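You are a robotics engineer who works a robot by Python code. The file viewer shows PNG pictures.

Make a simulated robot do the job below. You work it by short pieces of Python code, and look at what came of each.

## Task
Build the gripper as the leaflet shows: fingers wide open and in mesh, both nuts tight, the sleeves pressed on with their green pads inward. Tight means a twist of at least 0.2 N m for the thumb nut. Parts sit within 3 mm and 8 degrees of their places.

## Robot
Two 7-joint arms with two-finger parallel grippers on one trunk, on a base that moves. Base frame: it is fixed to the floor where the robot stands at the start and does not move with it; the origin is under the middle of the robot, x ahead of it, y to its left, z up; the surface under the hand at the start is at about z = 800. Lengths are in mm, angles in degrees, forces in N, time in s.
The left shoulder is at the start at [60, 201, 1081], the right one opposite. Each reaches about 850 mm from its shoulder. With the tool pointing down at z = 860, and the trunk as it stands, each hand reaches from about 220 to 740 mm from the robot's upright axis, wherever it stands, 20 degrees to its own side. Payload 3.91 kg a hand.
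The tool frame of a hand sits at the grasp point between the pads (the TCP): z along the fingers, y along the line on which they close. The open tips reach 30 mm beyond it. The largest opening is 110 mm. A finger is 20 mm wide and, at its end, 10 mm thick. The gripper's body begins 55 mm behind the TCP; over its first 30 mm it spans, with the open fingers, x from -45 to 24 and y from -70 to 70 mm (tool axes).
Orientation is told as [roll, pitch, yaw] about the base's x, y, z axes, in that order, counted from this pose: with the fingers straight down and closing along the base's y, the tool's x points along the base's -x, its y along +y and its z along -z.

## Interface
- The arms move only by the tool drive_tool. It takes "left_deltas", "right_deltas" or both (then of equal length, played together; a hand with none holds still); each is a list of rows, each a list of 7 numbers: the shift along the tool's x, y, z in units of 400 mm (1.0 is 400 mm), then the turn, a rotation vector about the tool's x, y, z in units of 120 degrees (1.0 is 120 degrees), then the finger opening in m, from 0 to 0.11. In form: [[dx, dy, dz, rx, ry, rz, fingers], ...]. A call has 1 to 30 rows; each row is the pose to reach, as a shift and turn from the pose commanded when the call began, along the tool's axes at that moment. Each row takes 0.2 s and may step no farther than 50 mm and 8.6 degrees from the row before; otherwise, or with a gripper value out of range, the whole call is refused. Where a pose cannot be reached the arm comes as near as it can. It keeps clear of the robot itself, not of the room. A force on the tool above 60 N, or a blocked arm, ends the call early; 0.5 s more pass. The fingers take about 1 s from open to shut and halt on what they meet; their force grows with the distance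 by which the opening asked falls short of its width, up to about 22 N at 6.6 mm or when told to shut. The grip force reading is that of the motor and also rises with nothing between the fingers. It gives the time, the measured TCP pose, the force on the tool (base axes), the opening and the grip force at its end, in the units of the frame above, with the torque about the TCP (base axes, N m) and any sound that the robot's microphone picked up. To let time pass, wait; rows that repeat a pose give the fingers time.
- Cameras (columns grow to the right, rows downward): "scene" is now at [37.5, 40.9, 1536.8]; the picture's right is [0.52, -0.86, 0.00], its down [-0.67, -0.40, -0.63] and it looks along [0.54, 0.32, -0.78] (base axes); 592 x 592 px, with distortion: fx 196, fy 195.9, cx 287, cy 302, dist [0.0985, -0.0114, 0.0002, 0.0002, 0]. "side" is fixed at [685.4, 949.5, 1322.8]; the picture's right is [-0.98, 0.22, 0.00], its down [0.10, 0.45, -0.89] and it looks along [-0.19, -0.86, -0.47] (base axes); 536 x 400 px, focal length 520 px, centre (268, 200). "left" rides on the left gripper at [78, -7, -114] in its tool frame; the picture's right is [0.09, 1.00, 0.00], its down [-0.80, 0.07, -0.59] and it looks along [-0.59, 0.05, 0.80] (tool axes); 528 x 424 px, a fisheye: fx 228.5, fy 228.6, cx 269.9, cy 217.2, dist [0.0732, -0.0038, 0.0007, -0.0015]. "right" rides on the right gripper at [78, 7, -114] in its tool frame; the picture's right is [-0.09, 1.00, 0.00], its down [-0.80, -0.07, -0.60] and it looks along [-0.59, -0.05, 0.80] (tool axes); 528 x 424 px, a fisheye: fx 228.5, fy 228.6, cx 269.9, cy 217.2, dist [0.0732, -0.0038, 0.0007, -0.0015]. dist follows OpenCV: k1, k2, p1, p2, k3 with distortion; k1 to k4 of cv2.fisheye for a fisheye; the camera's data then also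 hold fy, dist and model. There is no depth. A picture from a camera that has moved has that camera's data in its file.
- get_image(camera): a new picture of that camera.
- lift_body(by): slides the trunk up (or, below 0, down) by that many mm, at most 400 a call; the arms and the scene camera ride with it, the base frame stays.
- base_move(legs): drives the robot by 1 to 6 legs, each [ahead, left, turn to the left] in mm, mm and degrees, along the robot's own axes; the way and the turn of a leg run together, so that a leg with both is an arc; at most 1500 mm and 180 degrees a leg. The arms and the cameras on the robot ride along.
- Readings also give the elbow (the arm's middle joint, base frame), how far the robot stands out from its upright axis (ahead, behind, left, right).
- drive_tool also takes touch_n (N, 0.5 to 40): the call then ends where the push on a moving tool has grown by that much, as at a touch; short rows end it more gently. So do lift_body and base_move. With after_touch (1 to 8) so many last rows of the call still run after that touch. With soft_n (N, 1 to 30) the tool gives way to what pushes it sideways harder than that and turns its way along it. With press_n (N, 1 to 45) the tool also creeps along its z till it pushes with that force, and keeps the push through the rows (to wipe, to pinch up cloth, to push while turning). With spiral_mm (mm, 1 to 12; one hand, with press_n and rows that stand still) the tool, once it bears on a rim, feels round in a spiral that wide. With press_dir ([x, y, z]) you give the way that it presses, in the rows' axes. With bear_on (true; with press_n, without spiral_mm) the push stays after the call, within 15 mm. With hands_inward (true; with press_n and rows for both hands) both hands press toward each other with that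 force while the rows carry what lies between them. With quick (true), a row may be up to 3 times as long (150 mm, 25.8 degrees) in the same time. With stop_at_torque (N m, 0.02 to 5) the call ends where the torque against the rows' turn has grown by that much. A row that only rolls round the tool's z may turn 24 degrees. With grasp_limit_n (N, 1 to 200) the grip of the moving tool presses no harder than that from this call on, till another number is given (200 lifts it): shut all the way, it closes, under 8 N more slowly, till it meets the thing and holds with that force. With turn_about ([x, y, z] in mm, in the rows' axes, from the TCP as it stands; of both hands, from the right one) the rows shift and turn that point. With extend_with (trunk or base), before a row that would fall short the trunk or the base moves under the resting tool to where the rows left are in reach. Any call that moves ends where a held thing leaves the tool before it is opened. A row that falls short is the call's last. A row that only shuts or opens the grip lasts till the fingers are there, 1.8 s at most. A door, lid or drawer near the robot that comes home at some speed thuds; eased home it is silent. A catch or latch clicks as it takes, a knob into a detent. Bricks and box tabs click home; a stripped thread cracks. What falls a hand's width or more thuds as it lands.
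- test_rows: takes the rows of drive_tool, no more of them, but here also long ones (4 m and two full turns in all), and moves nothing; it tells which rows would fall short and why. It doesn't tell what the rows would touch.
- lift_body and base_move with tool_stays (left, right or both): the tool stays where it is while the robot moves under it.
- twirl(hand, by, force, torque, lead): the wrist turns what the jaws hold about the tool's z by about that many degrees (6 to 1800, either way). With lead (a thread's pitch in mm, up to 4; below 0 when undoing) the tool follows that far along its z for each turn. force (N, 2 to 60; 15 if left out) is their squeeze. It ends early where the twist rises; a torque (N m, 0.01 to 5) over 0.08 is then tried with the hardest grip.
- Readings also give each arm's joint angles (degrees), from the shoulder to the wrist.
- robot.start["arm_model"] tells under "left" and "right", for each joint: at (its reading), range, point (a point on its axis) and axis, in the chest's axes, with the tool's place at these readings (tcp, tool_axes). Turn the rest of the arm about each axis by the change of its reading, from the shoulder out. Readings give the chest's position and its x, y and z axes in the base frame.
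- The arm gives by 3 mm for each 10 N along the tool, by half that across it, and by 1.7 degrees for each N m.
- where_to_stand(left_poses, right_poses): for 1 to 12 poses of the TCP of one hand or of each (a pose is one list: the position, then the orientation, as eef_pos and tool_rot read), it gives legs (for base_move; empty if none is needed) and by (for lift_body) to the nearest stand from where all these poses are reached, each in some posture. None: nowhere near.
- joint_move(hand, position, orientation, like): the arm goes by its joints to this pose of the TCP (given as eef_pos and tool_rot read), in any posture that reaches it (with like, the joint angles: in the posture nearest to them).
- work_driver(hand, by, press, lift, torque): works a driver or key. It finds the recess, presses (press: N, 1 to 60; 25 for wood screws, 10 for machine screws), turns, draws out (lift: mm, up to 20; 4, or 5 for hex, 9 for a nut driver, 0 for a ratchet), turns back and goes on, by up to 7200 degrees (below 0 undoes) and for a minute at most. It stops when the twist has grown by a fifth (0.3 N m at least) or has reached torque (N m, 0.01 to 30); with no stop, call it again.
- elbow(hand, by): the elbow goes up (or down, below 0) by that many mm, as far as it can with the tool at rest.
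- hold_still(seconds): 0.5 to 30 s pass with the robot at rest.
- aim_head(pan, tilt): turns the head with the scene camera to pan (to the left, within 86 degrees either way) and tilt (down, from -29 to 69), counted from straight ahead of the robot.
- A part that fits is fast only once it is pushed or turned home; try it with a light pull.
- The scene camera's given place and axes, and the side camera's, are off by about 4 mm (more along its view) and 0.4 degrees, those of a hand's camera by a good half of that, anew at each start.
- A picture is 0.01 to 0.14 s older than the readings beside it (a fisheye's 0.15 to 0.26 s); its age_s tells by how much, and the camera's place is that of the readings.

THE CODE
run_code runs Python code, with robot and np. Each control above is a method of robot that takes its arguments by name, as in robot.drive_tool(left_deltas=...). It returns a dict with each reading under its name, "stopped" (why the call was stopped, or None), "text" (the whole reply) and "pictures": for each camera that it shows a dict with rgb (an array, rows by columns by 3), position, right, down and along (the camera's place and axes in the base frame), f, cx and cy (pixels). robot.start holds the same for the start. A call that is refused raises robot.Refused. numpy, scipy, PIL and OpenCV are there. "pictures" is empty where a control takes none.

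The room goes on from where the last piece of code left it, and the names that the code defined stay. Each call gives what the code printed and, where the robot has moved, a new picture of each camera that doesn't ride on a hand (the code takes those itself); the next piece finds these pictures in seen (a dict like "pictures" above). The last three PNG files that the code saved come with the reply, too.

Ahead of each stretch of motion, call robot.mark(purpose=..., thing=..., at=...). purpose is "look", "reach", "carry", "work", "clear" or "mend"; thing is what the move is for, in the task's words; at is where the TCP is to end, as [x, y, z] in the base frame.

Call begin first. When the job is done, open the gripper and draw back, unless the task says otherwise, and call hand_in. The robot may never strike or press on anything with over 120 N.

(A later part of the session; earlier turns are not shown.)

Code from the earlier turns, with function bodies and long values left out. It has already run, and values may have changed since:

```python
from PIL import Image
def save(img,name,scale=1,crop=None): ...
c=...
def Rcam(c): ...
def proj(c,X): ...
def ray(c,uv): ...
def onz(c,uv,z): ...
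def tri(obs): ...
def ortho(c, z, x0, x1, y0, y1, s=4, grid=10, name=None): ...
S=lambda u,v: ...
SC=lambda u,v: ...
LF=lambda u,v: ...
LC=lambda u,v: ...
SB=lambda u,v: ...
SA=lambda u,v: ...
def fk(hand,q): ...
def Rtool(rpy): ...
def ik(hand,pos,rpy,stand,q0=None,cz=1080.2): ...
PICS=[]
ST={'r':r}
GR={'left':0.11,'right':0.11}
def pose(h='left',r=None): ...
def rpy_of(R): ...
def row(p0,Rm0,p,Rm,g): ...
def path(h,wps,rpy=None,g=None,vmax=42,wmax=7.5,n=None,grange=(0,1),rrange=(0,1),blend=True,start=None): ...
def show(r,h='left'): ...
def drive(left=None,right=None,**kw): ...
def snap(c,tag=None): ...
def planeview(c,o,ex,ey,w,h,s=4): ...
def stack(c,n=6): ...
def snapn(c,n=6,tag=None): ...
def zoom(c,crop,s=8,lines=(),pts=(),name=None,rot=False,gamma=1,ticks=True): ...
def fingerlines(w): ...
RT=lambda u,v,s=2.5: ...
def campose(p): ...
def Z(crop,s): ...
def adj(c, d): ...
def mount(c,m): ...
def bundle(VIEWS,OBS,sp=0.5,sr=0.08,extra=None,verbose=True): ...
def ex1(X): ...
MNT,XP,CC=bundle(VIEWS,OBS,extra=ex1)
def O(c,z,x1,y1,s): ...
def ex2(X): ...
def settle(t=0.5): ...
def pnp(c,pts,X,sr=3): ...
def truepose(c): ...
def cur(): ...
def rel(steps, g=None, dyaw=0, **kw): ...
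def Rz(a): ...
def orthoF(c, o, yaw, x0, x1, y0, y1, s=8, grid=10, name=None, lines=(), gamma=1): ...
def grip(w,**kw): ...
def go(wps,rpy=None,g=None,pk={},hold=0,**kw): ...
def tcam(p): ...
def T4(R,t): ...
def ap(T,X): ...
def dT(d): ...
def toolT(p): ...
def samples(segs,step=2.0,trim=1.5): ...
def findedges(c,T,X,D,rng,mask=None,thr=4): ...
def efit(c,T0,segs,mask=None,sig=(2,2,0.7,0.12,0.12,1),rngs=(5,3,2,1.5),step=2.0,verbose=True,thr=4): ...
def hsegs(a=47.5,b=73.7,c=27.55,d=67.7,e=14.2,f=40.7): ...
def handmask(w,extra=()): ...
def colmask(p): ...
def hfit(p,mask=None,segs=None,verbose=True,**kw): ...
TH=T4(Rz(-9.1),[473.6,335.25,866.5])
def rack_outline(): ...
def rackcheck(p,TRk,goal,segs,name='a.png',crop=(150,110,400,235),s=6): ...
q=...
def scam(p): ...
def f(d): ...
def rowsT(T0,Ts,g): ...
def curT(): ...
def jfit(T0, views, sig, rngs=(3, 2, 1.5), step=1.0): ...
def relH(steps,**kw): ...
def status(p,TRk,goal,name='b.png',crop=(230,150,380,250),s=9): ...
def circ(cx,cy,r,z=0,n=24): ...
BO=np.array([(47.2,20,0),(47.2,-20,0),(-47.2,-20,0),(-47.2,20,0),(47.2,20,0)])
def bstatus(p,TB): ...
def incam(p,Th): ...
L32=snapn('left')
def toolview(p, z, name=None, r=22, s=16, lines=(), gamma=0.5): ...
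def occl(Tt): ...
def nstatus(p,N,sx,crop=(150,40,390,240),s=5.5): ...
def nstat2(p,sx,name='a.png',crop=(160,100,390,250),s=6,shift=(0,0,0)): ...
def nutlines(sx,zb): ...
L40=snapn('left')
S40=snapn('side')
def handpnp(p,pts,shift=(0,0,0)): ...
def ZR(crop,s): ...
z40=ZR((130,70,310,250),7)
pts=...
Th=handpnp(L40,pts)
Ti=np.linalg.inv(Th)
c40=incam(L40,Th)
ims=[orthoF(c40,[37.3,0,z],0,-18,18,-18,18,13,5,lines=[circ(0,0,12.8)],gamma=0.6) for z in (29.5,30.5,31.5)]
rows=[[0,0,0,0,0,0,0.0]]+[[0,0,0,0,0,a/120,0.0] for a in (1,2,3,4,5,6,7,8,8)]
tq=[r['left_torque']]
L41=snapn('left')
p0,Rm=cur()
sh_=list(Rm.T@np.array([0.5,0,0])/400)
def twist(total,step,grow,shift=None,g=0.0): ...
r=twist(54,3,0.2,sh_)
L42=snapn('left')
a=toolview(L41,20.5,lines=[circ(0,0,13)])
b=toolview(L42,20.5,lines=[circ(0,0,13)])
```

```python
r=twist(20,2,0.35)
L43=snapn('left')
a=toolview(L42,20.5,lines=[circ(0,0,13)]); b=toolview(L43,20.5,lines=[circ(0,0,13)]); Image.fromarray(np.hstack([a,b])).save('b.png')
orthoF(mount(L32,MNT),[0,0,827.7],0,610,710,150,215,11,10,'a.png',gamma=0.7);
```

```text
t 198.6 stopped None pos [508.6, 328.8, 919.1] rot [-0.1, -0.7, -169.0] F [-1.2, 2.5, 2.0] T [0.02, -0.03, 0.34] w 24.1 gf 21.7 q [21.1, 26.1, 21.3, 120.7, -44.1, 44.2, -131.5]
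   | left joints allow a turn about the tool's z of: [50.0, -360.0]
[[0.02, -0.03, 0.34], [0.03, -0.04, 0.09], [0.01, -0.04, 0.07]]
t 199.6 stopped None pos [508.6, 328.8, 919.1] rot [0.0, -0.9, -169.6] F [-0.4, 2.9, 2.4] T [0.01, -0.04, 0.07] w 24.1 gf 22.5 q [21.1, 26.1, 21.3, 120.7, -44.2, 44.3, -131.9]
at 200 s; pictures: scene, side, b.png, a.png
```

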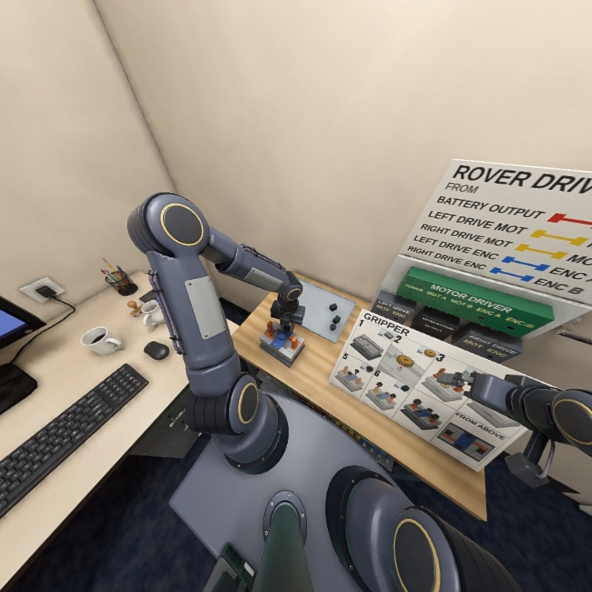

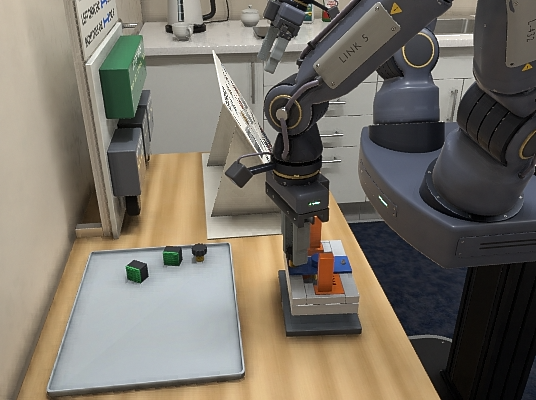

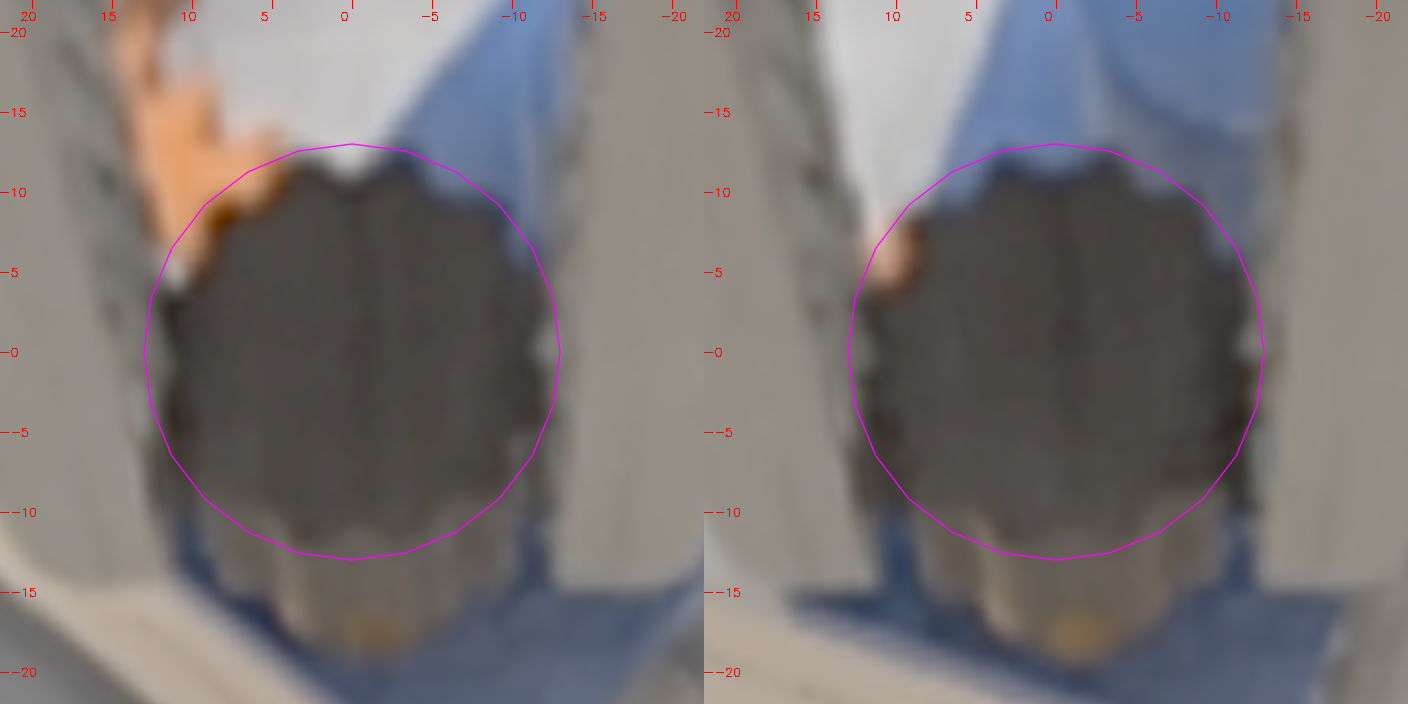

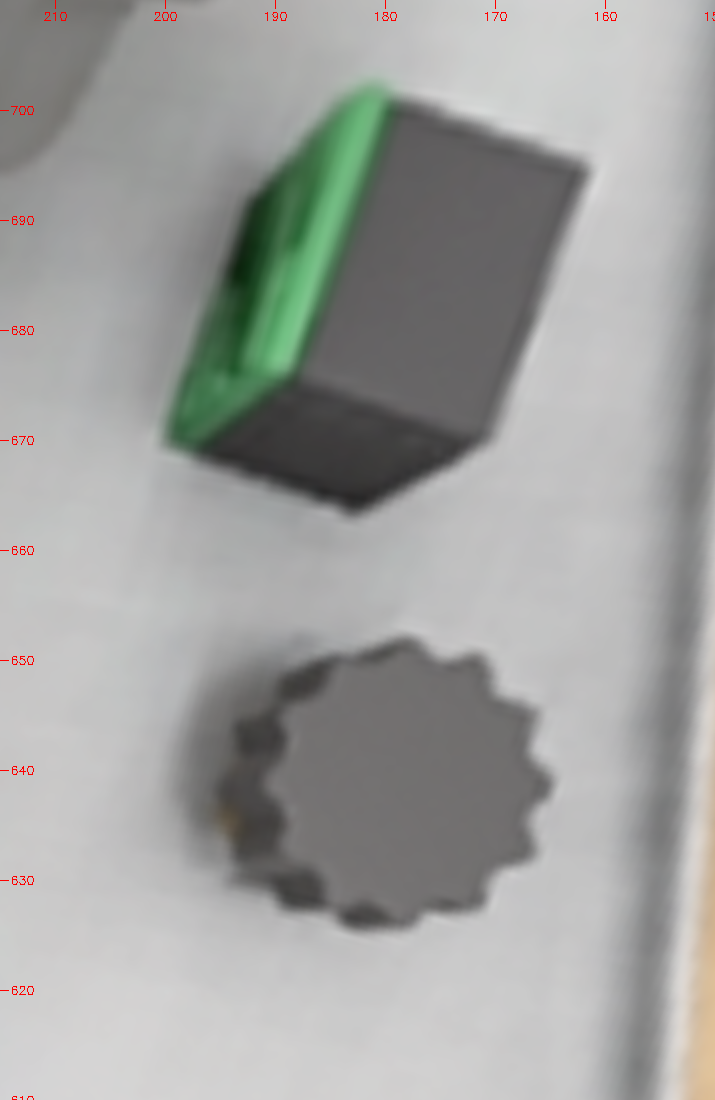

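```python
robot.mark(purpose='clear',thing='first thumb nut',at=[510,329,919])
grip(0.038)
robot.mark(purpose='reach',thing='second thumb nut',at=[639,178,848])
st=cur(); wp=[[510,328,985],[628,200,945],[638.5,178.5,876]]
rows=path('left',wp,[0,0,-16.2],g=0.04,start=st,wmax=8.3,rrange=(0.07,0.92))
print(len(rows),np.round(np.array(rows[-1][3:6])*120,1))
print(robot.test_rows(left_deltas=[[float(x) for x in q] for q in rows])['text'])
r=drive(rows)
settle()
L44=snapn('left'); S44=snapn('side')
orthoF(mount(L44,MNT),[639,178,827.7],0,-25,25,-25,25,16,5,'a.png',lines=[circ(0,0,13)],gamma=0.6)
print(campose(L44)[0],r['left_elbow'])
zoom(S44,(275,200,370,322),8,name='b.png',gamma=0.7);
```

```text
t 200.4 stopped None pos [507.4, 327.7, 919.5] rot [0.2, -0.8, -169.9] F [0.3, 0.4, -0.6] T [0.0, 0.02, 0.0] w 38.6 gf 0.1 q [21.4, 25.9, 21.5, 120.8, -44.0, 44.1, -132.3]
   | left joints allow a turn about the tool's z of: [50.0, -360.0]
27 [  -1.     0.6 -153.7]
every row is in reach
t 206.3 stopped None pos [639.0, 177.2, 876.8] rot [0.0, -0.3, -16.1] F [-0.4, 0.5, 0.3] T [-0.02, -0.04, 0.0] w 39.1 gf 0.1 q [-16.5, 53.0, -6.4, 87.9, -20.5, 45.2, 16.0]
   | left joints allow a turn about the tool's z of: [210.0, -210.0]
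t 206.8 stopped None pos [639.1, 177.9, 876.3] rot [0.0, -0.3, -16.1] F [-0.8, -0.9, -0.1] T [0.01, 0.01, 0.0] w 39.1 gf 0.1 q [-16.5, 53.0, -6.4, 88.0, -20.5, 45.1, 16.0]
   cam-tcp [639.15 177.8  876.2 ] [  0.03  -0.29 -16.23]
[639.19217357 177.70405395 876.09899627] [450.2, 296.7, 1300.6]
at 207 s; pictures: scene, side, a.png, b.png
```

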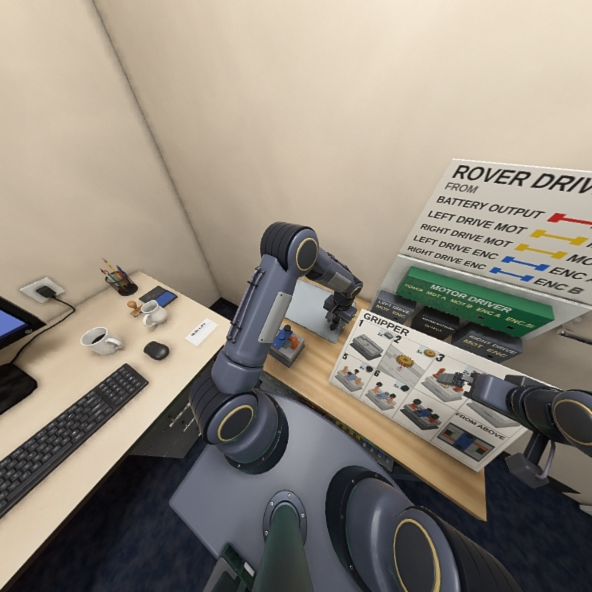

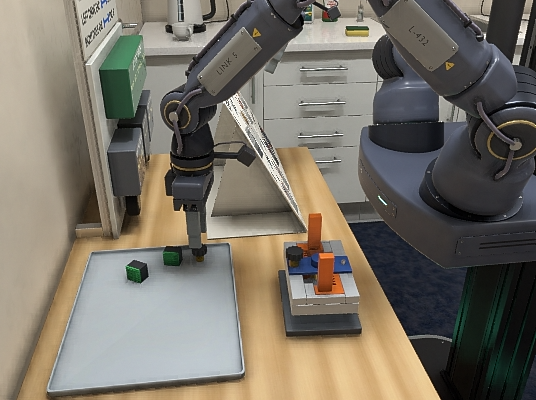

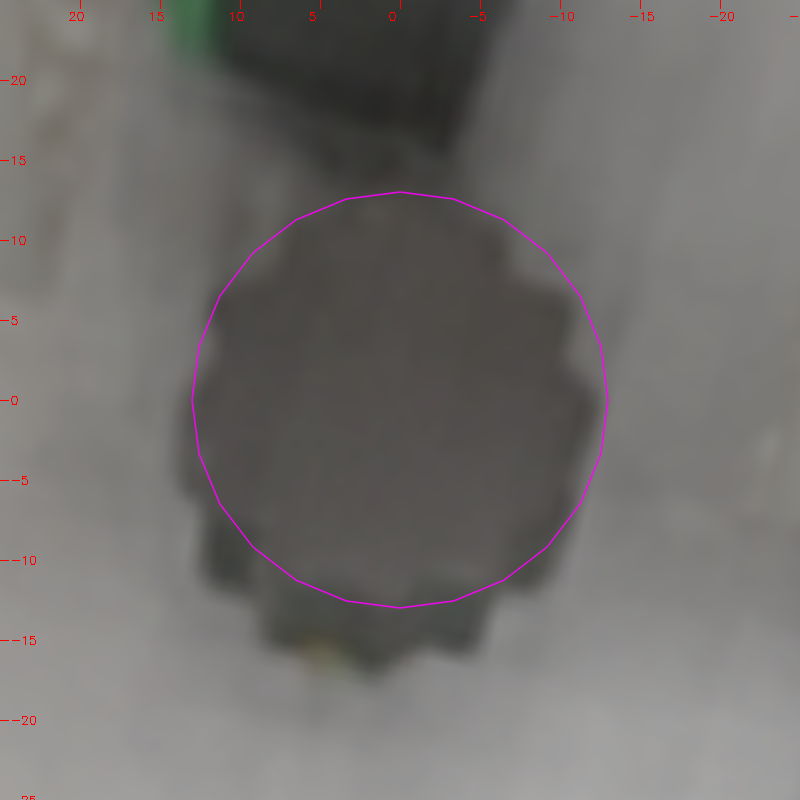

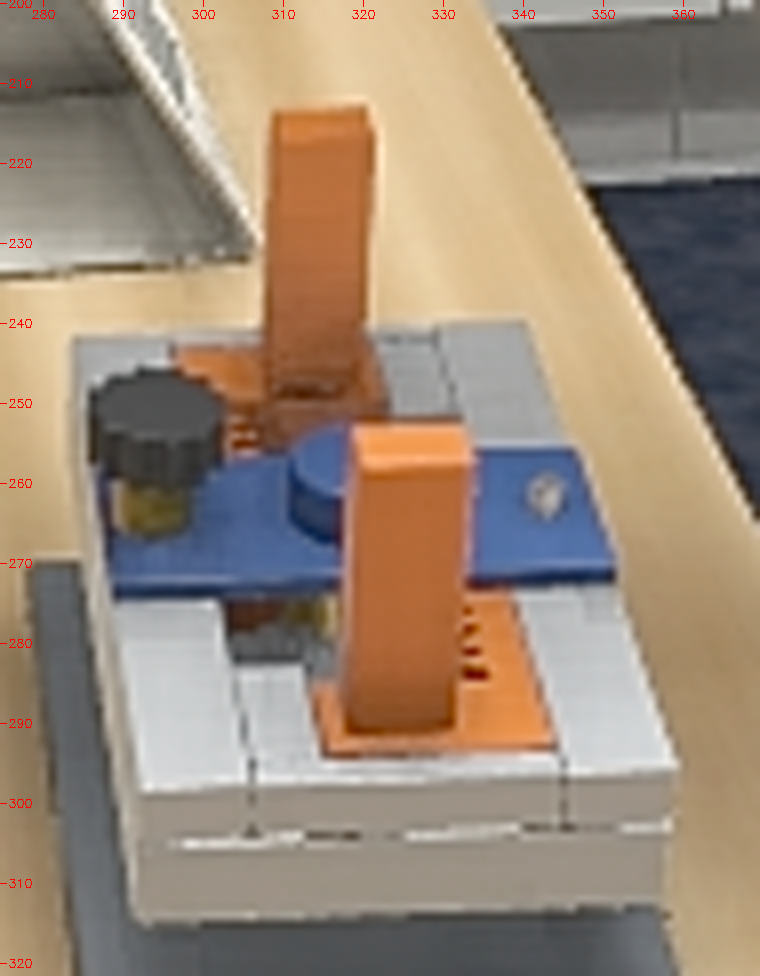

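```python
print(GR, cur())
```

```text
{'left': np.float64(0.04), 'right': np.float64(0.11)} (array([639.14608678, 177.80202697, 876.19949813]), array([[-9.60112206e-01,  2.79569296e-01,  5.05575094e-03],
       [ 2.79567968e-01,  9.60125402e-01, -9.81897704e-04],
       [-5.12866336e-03,  4.70694045e-04, -9.99986738e-01]]))
at 207 s; pictures: none, as the robot has not moved
```

```python
robot.mark(purpose='reach',thing='second thumb nut',at=[639.1,178.4,848.2])
p0,_=cur(); dz=848.2-p0[2]
rel([[0,0.2,dz*0.25],[0,0.45,dz*0.65],[0,0.6,dz*0.92],[0,0.6,dz],[0,0.6,dz]],g=0.036,touch_n=8)
p=snapn('left'); print(cur()[0])
toolview(p,p['tcp'][2]-827.7,'a.png',lines=[circ(0,0,13)])
save(p['rgb'],'b.png',2)
```

```text
t 208.5 stopped None pos [639.7, 178.3, 847.8] rot [0.1, -0.2, -16.1] F [0.0, -0.1, -0.9] T [-0.02, 0.01, 0.02] w 36.4 gf 0.0 q [-15.6, 56.5, -6.9, 87.5, -20.9, 41.9, 16.1]
   | left joints allow a turn about the tool's z of: [210.0, -210.0]
[639.68937004 178.60109976 847.7611308 ]
at 208 s; pictures: scene, side, a.png, b.png
```

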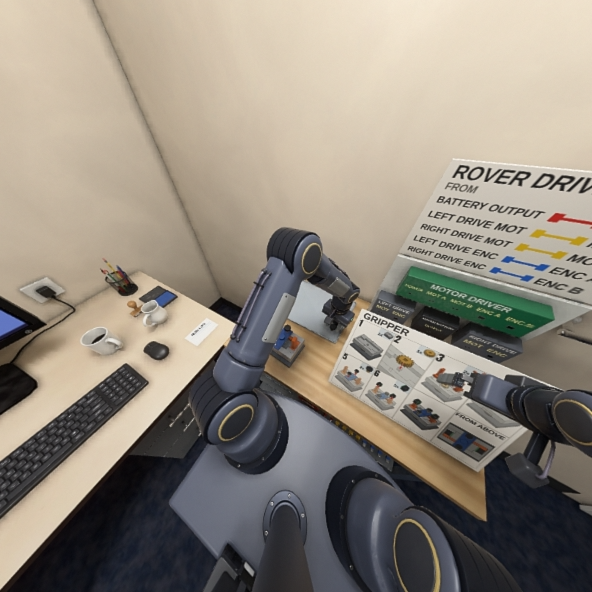

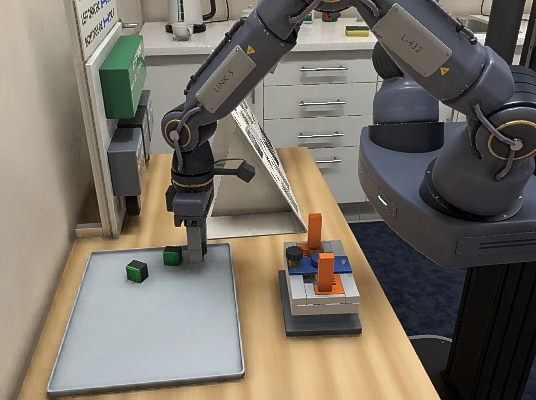

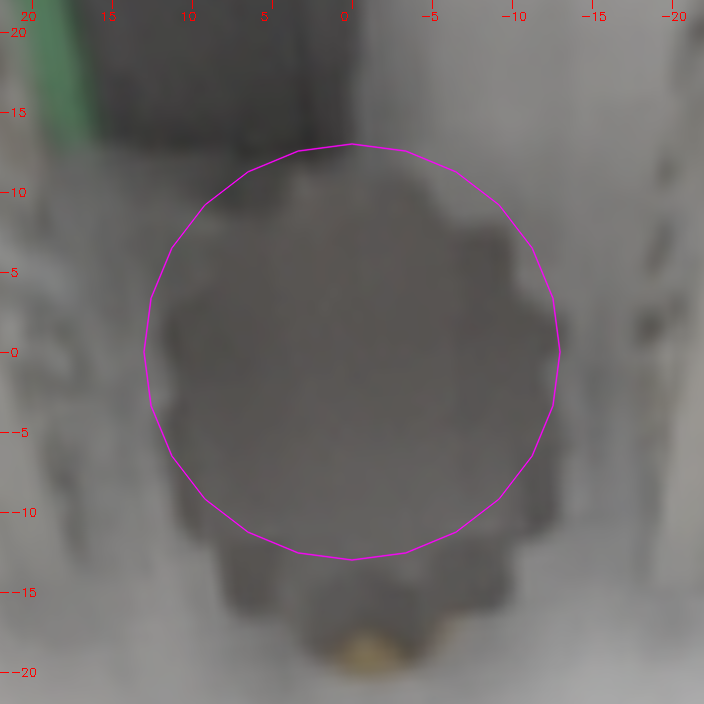

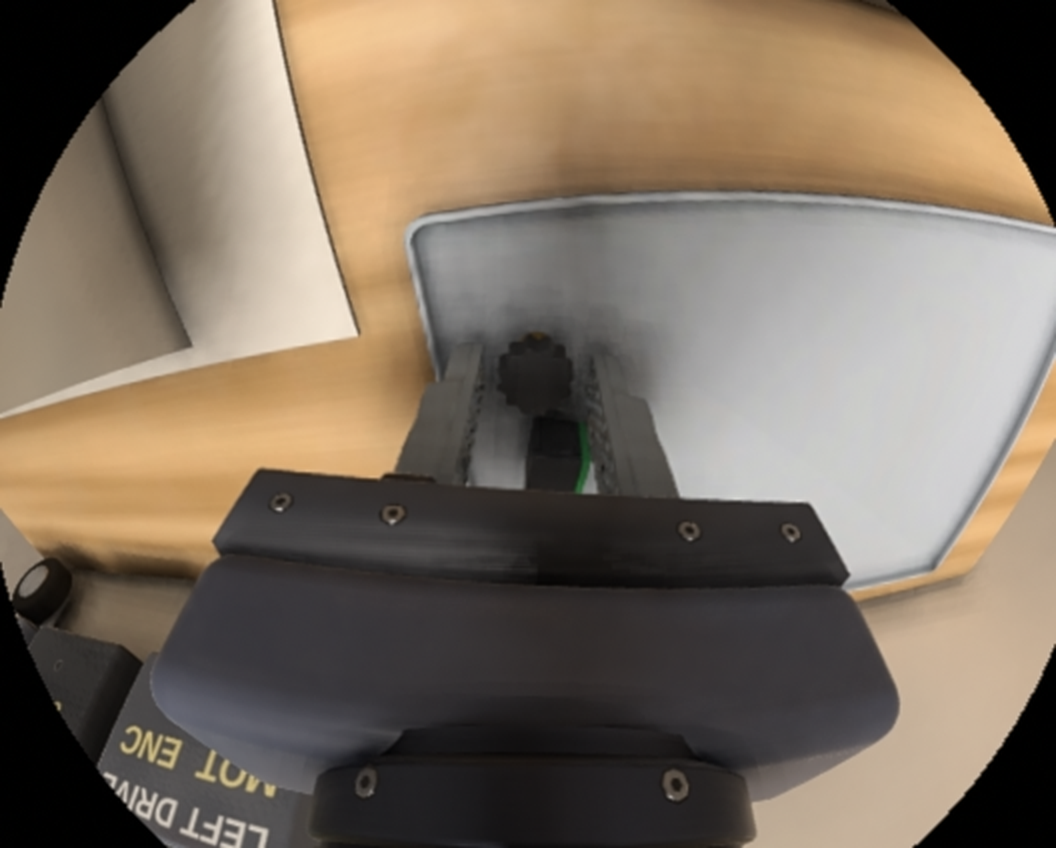

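```python
grip(0.0)
settle(0.5)
p=snapn('left'); L45=p
toolview(p,p['tcp'][2]-827.7,'a.png',lines=[circ(0,0,13)])
print(p['tcp'])
```

```text
t 209.2 stopped None pos [640.3, 178.1, 847.7] rot [0.1, -0.2, -16.2] F [0.0, 0.3, 1.7] T [0.03, -0.03, 0.01] w 24.2 gf 22.1 q [-15.7, 56.6, -7.0, 87.3, -21.0, 42.1, 16.2]
   | left joints allow a turn about the tool's z of: [210.0, -210.0]
t 209.8 stopped None pos [640.3, 178.1, 847.7] rot [0.0, -0.2, -16.2] F [0.2, 1.1, 0.7] T [0.01, -0.04, 0.01] w 24.2 gf 21.8 q [-15.6, 56.6, -7.0, 87.3, -20.9, 42.1, 16.1]
   cam-tcp [640.14 178.59 847.59] [ 1.000e-02 -2.400e-01 -1.623e+01]
[640.3 178.1 847.7]
at 210 s; pictures: scene, side, a.png
```

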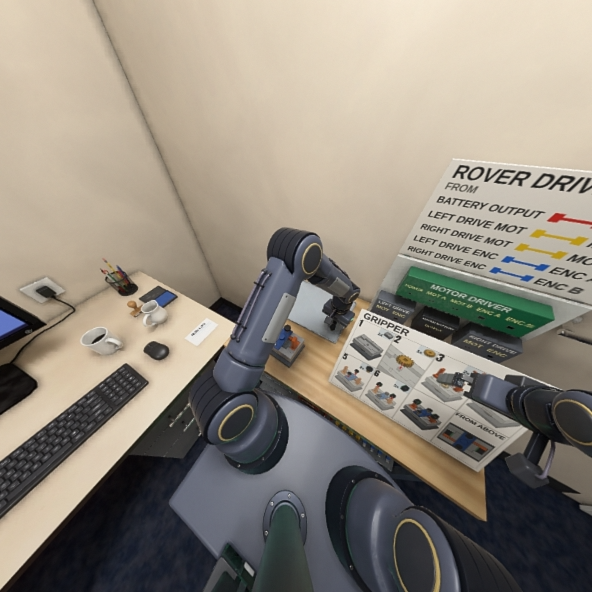

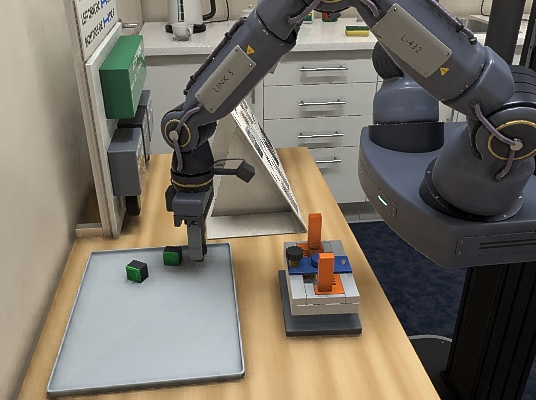

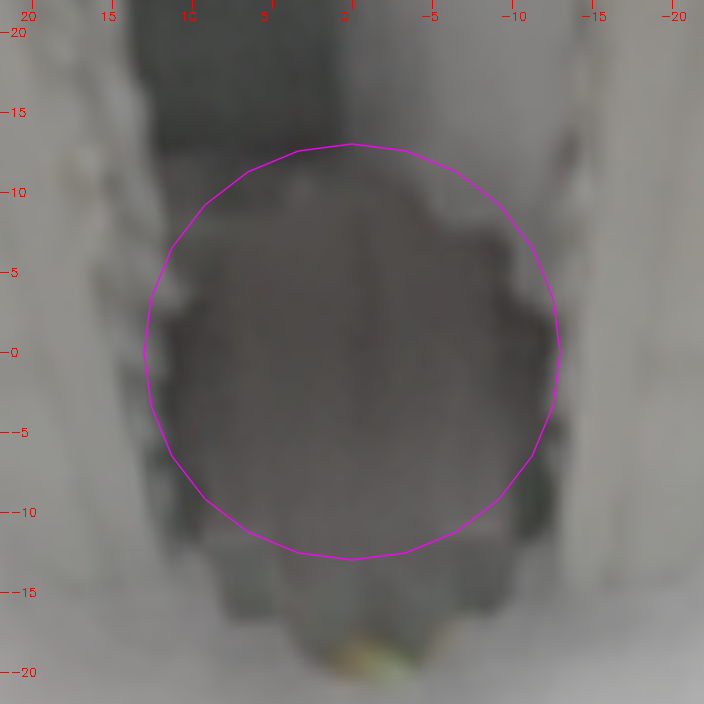

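```python
c=[(i,round(q['w'],1),np.round(q['tcp'],0)) for i,q in enumerate(PICS) if q['cam']=='left' and 23.5<q['w']<25.2]
print(c)
q=[q for q in PICS if q['cam']=='left' and 23.5<q['w']<25.2 and q['tcp'][2]<852][0]
a=toolview(q,q['tcp'][2]-827.7,None,lines=[circ(-0.6,0.1,12.4)],s=12); b=toolview(L45,L45['tcp'][2]-827.7,None,lines=[circ(-0.6,0.1,12.4)],s=12)
save(np.hstack([a,b]),'a.png')
print(ST['r']['text'])
```

```text
Traceback (most recent call last):
  File "code79", line 1, in <module>
    c=[(i,round(q['w'],1),np.round(q['tcp'],0)) for i,q in enumerate(PICS) if q['cam']=='left' and 23.5<q['w']<25.2]
                                                                                                        ~^^^^^
KeyError: 'w'
at 210 s; pictures: none, as the robot has not moved
```

```python
S=[q for q in PICS if q.get('cam')=='left' and 23.5<q.get('w',0)<25.2]
print([(round(q['w'],1),np.round(q['tcp'],0)) for q in S])
q=[q for q in S if q['tcp'][2]<852][0]
a=toolview(q,q['tcp'][2]-827.7,None,lines=[circ(-0.6,0.1,12.4)],s=12); b=toolview(L45,L45['tcp'][2]-827.7,None,lines=[circ(-0.6,0.1,12.4)],s=12)
save(np.hstack([a,b]),'a.png')
print(ST['r']['text'])
```

```text
[(24.4, array([705., 244., 848.])), (24.4, array([512., 328., 937.])), (24.5, array([511., 329., 921.])), (24.5, array([507., 330., 922.])), (24.5, array([507., 330., 922.])), (24.1, array([509., 329., 919.])), (24.1, array([509., 329., 919.])), (24.1, array([509., 329., 919.])), (24.2, array([640., 178., 848.]))]
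t: 209.8
left_eef_pos: [640.3, 178.1, 847.7]
left_tool_rot: [0.0, -0.2, -16.2]
left_wrist_force: [0.2, 1.1, 0.7]
left_mean force: [0.92, 0.95, 1.39]
left_torque: [0.01, -0.04, 0.01]
left_gripper_width: 24.2
left_finger_force: 21.8
left_joint angles: [-15.6, 56.6, -7.0, 87.3, -20.9, 42.1, 16.1]
left_elbow: [459.3, 289.3, 1283.7]
right_eef_pos: [438.2, -142.6, 1088.6]
right_tool_rot: [0.3, -25.1, -4.9]
right_wrist_force: [-0.1, -0.1, -0.4]
right_mean force: [-0.52, -0.06, 0.11]
right_torque: [-0.01, 0.0, -0.05]
right_gripper_width: 109.9
right_finger_force: 0.2
right_joint angles: [-4.3, -14.5, 3.4, 130.0, -30.0, 44.5, 21.6]
right_elbow: [63.2, -195.7, 1388.1]
trunk travel left (down, up): [-527.0, 63.0]
robot x, y, heading: [113.8, 119.5, -4.6]
stands out: [576.0, 287.0, 289.0, 387.0]
chest position: [116.3, 123.3, 1081.5]
chest axes: [[0.9969, -0.0784, -0.0015], [0.0784, 0.9969, 0.0004], [0.0015, -0.0005, 1.0]]
head pan, tilt: [31.1, 51.2]
at 210 s; pictures: a.png
```

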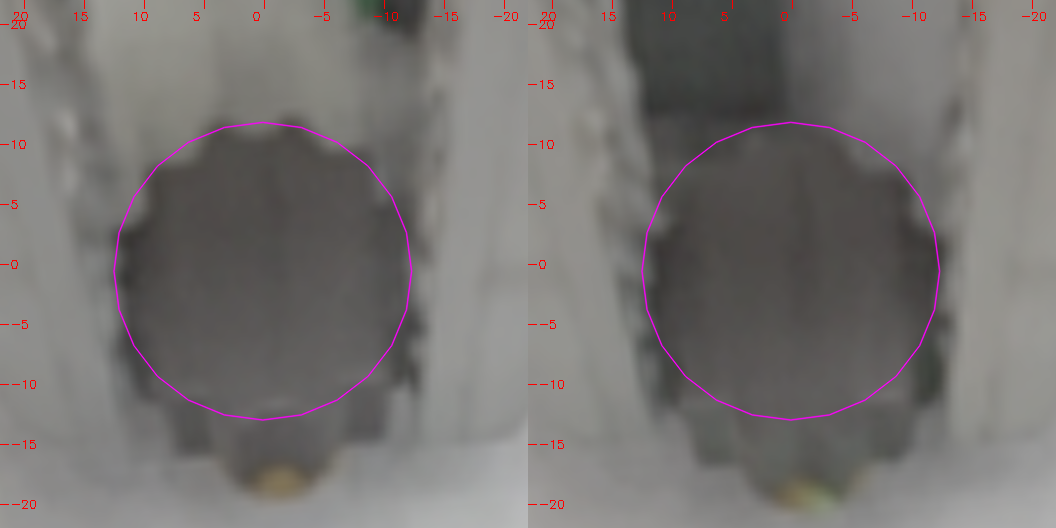

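```python
N2=np.array([1.1,0.1,45.4])
robot.mark(purpose='carry',thing='second thumb nut',at=[437.9,341.0,921])
go([[640,181,905],[560,312,968],[445,340,960],[437.9,341.0,938]],[0,0,-9.1],0.0,pk=dict(vmax=40))
settle(0.5)
p=snapn('left'); L46=p
Th=nstatus(p,N2,-1)
toolview(p,19.9,'b.png',lines=[circ(-1.1,0.1,12.4)])
```

```text
t 212.4 stopped None pos [437.5, 342.4, 937.6] rot [0.4, 0.2, -8.8] F [-1.0, 0.0, 0.2] T [0.03, -0.01, -0.02] w 24.2 gf 21.8 q [-10.2, 12.8, -15.6, 134.1, -29.8, 35.6, 15.4]
   | left joints allow a turn about the tool's z of: [200.0, -250.0]
   tcp [437.06 342.56 936.98] [ 0.37  0.21 -8.87] target [437.9 341.  938. ] [0, 0, -9.1] rows 11
t 212.9 stopped None pos [437.5, 342.4, 937.9] rot [0.4, 0.2, -8.8] F [-0.3, -0.2, -0.6] T [-0.04, 0.0, 0.0] w 24.2 gf 21.6 q [-10.2, 12.8, -15.6, 134.1, -29.8, 35.7, 15.4]
   cam-tcp [437.14 342.53 937.25] [ 0.36  0.19 -8.89]
efit d [ 0.27  0.29 -0.85  0.12 -0.02  0.13] n 89 mad 0.15 per seg [None, (17, -0.08), (48, 0.03), (17, 0.16), (6, -0.61), (1, -0.53)]
  housing in base [473.91 335.49 865.65] [ 0.12 -0.02 -8.97]
nut bottom in H [-38.65   1.66  26.21] off stud [-1.35  1.66 13.91]
at 213 s; pictures: scene, side, a.png, b.png
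```

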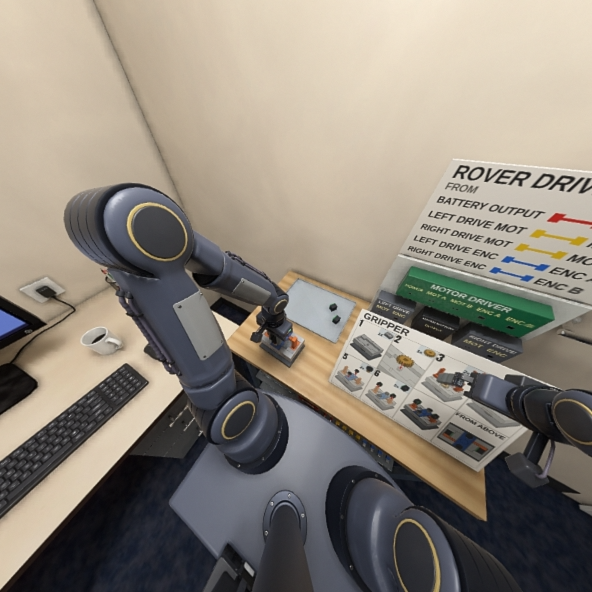

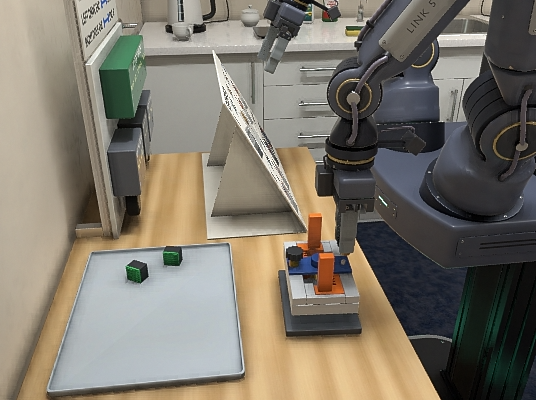

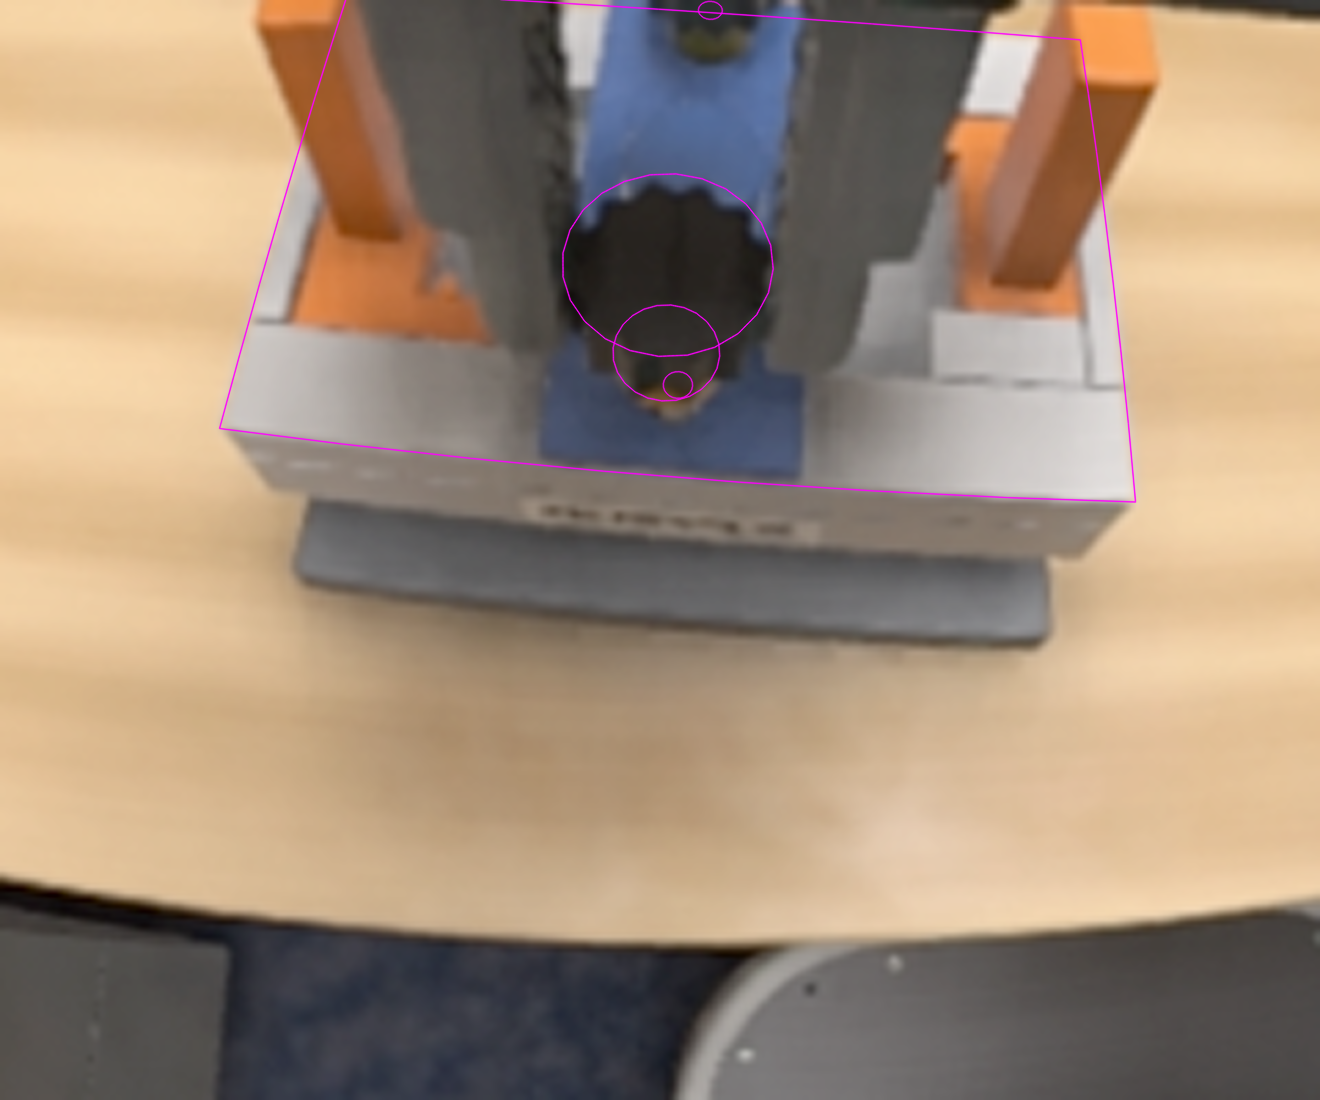

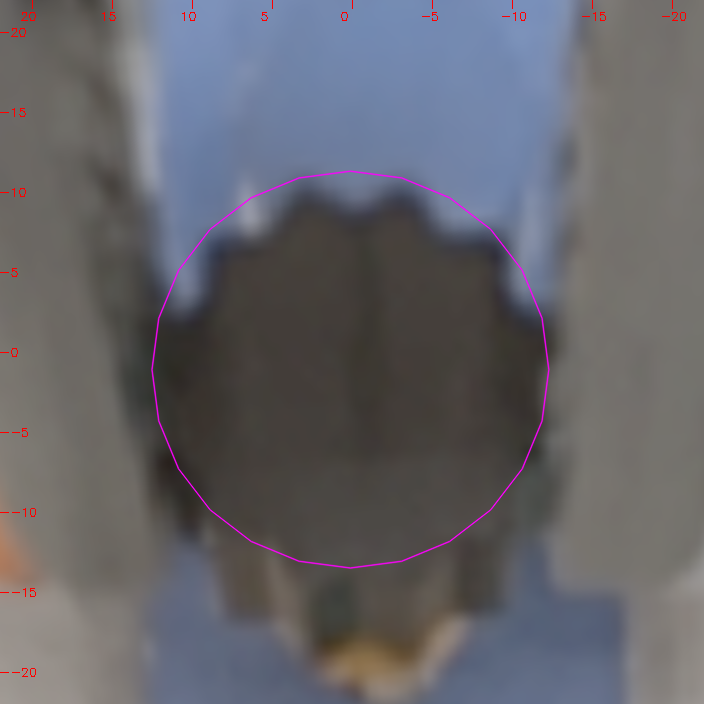

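```python
a=toolview(S[1],19.9,None,lines=[circ(-0.6,0.1,12.4)],s=12); b=toolview(L46,19.9,None,lines=[circ(-1.3,0.1,12.4)],s=12)
save(np.hstack([a,b]),'a.png')
rows=[[0,0,17/400,0,0,0,0.0]]+[[0,0,17/400,0,0,a/120,0.0] for a in range(20,201,20)]
print(robot.test_rows(left_deltas=rows)['text'])
rows=[[0,0,17/400,0,0,0,0.0]]+[[0,0,17/400,0,0,-a/120,0.0] for a in range(20,201,20)]
print(robot.test_rows(left_deltas=rows)['text'])
```

```text
every row is in reach
every row is in reach
at 213 s; pictures: scene, side, a.png
```

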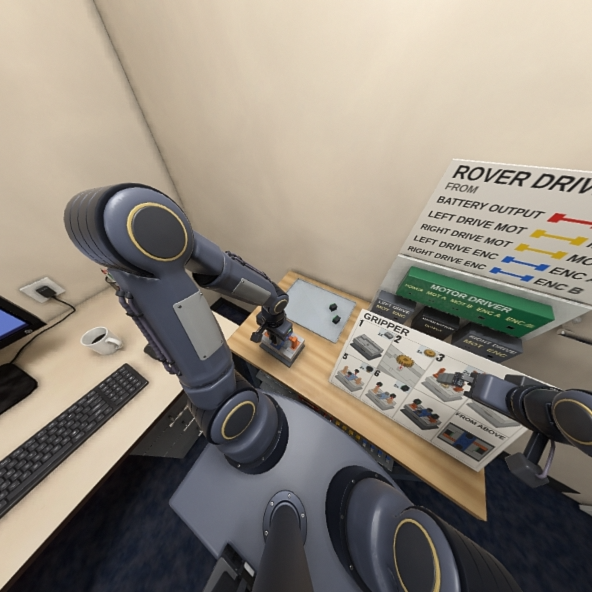

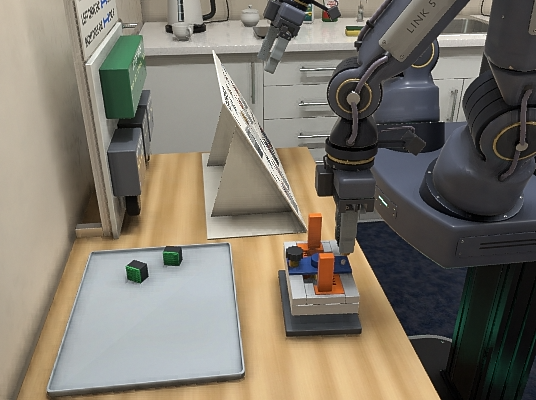

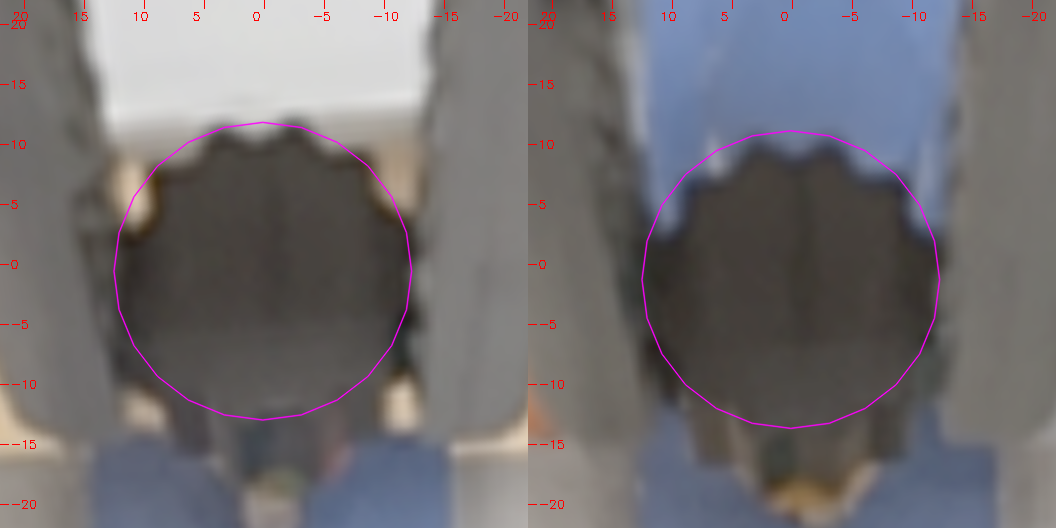

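```python
N2=np.array([1.5,0.1,45.4])
c=[1.4,-1.3]
relH([[c[0]*0.6,c[1]*0.6,-3],[c[0],c[1],-7],[c[0],c[1],-11],[c[0],c[1],-13],[c[0],c[1],-15],[c[0],c[1],-17],[c[0],c[1],-19]],g=0.0,touch_n=4)
settle(0.5)
p=snapn('left'); L47=p
Th=nstatus(p,N2,-1)
```

```text
t 214.7 stopped stopped in row 7 (left hand): the force on the tool changed by as much as was asked; the commanded pose now lies on the row's line, as far along as the tool got pos [438.8, 340.8, 923.3] rot [0.3, 0.3, -8.8] F [-0.6, 0.2, -1.4] T [0.02, 0.05, 0.02] w 24.2 gf 22.0 q [-9.8, 15.9, -16.1, 134.5, -30.9, 32.2, 16.5]
   | left joints allow a turn about the tool's z of: [200.0, -250.0]
   | stopped in row 7 (left hand): the force on the tool changed by as much as was asked; the commanded pose now lies on the row's line, as far along as the tool got
t 215.2 stopped None pos [438.8, 340.8, 923.3] rot [0.2, 0.4, -8.9] F [-2.5, 1.0, -1.1] T [-0.02, 0.09, 0.03] w 24.2 gf 22.3 q [-9.8, 16.0, -16.1, 134.5, -30.9, 32.2, 16.5]
   cam-tcp [438.34 340.77 923.68] [ 0.26  0.34 -8.92]
efit d [ 0.3  -0.13 -0.02  0.03 -0.02  0.47] n 85 mad 0.17 per seg [None, (17, -0.08), (47, -0.03), (17, 0.09), (4, -0.57), None]
  housing in base [473.88 335.07 866.48] [ 0.03 -0.02 -8.63]
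nut bottom in H [-37.76   0.62  11.82] off stud [-0.46  0.62 -0.48]
at 215 s; pictures: scene, side, a.png
```

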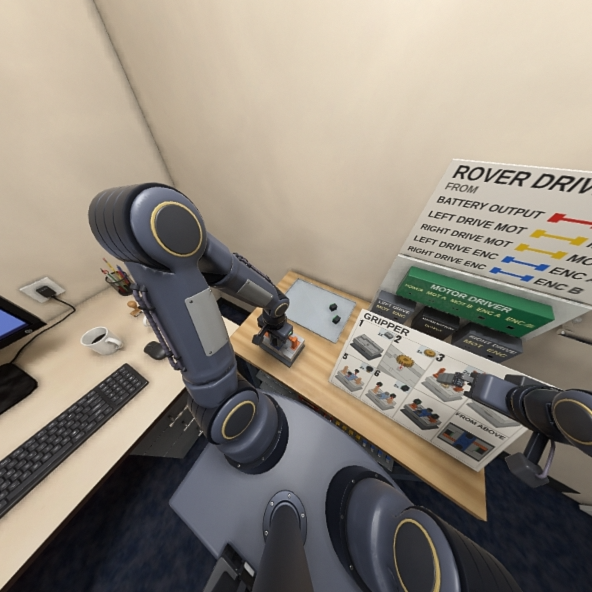

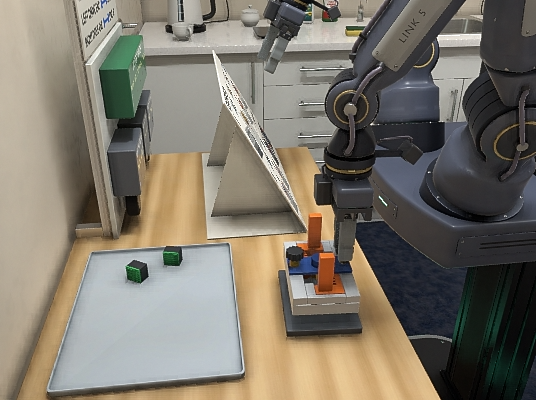

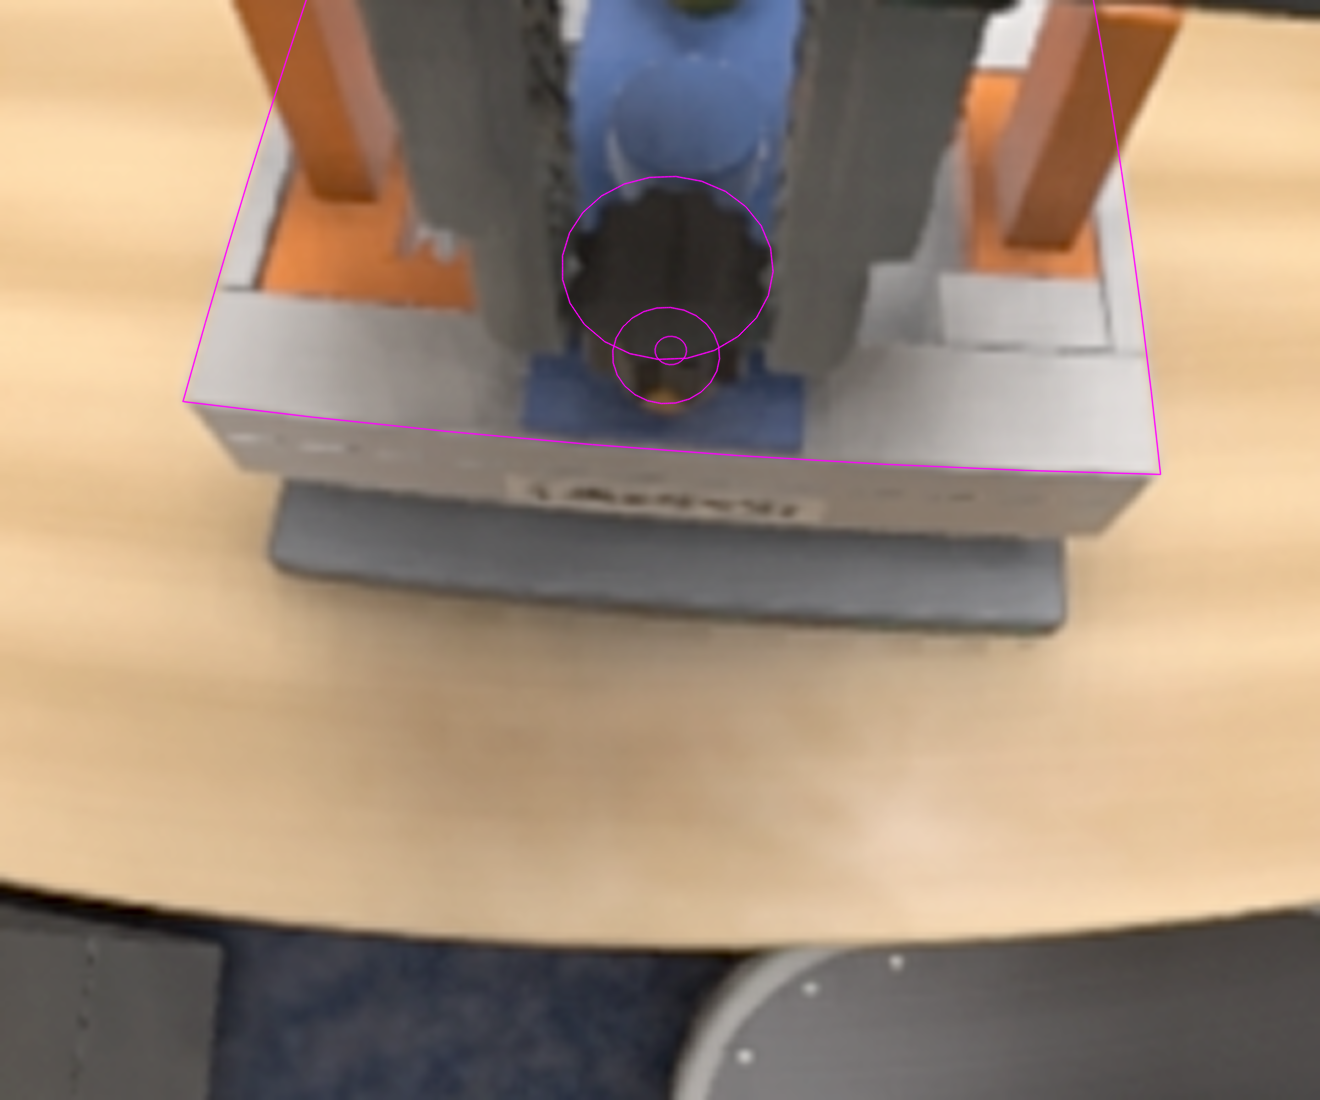

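```python
m=robot.start['arm_model']['left']
print(m.keys() if isinstance(m,dict) else type(m))
print(m)
```

```text
dict_keys(['at', 'range', 'point', 'axis', 'slides', 'tcp', 'tool_axes'])
{'at': [17.86, -9.87, -1.62, 97.95, -19.21, 85.25, -18.99], 'range': [[-129.0, 129.0], [-84.0, 118.0], [-147.0, 147.0], [2.0, 152.0], [-164.0, 164.0], [-115.0, 115.0], [-172.0, 172.0]], 'point': [[58.9, 145.4, -150.8], [58.7, 200.5, 0.5], [42.1, 229.6, 96.1], [3.2, 297.7, 319.4], [97.3, 330.1, 311.3], [297.2, 398.9, 294.0], [297.3, 399.0, 224.0]], 'axis': [[-0.0011, 0.3421, 0.9397], [-0.3063, 0.8944, -0.326], [0.1643, -0.2876, -0.9436], [-0.3327, 0.8843, -0.3275], [-0.9424, -0.3244, 0.0814], [-0.3254, 0.9456, 0.0005], [-0.0012, -0.0009, 1.0]], 'slides': [False, False, False, False, False, False, False], 'tcp': [297.5, 399.1, 89.0], 'tool_axes': [[-1.0, 0.0, -0.0012], [0.0, 1.0, 0.0009], [0.0012, 0.0009, -1.0]]}
at 215 s; pictures: none, as the robot has not moved
```

```python
robot.mark(purpose='work',thing='second thumb nut',at=[438.5,340.8,917])
rows=[[0,0,0,0,0,0,0.0]]*2+[[0,0,0,0,0,a/120,0.0] for a in [6,16,32,48,64,80,96,112,128,144,155,160]]
r=drive(rows,press_n=5,stop_at_torque=0.15,turn_about=[1.5,0.1,0])
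settle(0.5)
p=snapn('left'); L48=p
Th=nstat2(p,-1)
toolview(p,19.9,'b.png',lines=[circ(-1.5,0.1,12.4)])
```

```text
t 218.4 stopped None pos [432.8, 340.0, 923.4] rot [-0.1, -0.2, -168.7] F [-6.8, -0.8, 6.0] T [-0.17, 0.19, 0.06] w 24.2 gf 21.6 q [16.4, 15.3, 12.6, 135.4, -42.3, 36.0, -132.4]
   | left joints allow a turn about the tool's z of: [50.0, -360.0]
t 218.9 stopped None pos [432.8, 340.0, 923.4] rot [-0.1, -0.1, -168.8] F [-6.2, 0.2, 5.4] T [-0.14, 0.24, -0.01] w 24.2 gf 22.7 q [16.5, 15.3, 12.6, 135.4, -42.3, 36.0, -132.5]
   cam-tcp [432.22 340.75 923.49] [-4.0000e-02 -1.5000e-01 -1.6878e+02]
efit d [-3.39 -0.37 -0.22 -0.14 -0.03  0.26] n 132 mad 0.14 per seg [(48, -0.03), (18, 0.19), (31, -0.02), (21, 0.0), (1, -1.51), (1, -0.71), (6, -0.1), (6, -0.77)]
tcp in H [-38.32  -0.71  57.23] stud top in tool [ 1.31 -0.17 44.93] true tcp [435.6 340.6 923.7]
at 219 s; pictures: scene, side, a.png, b.png
```

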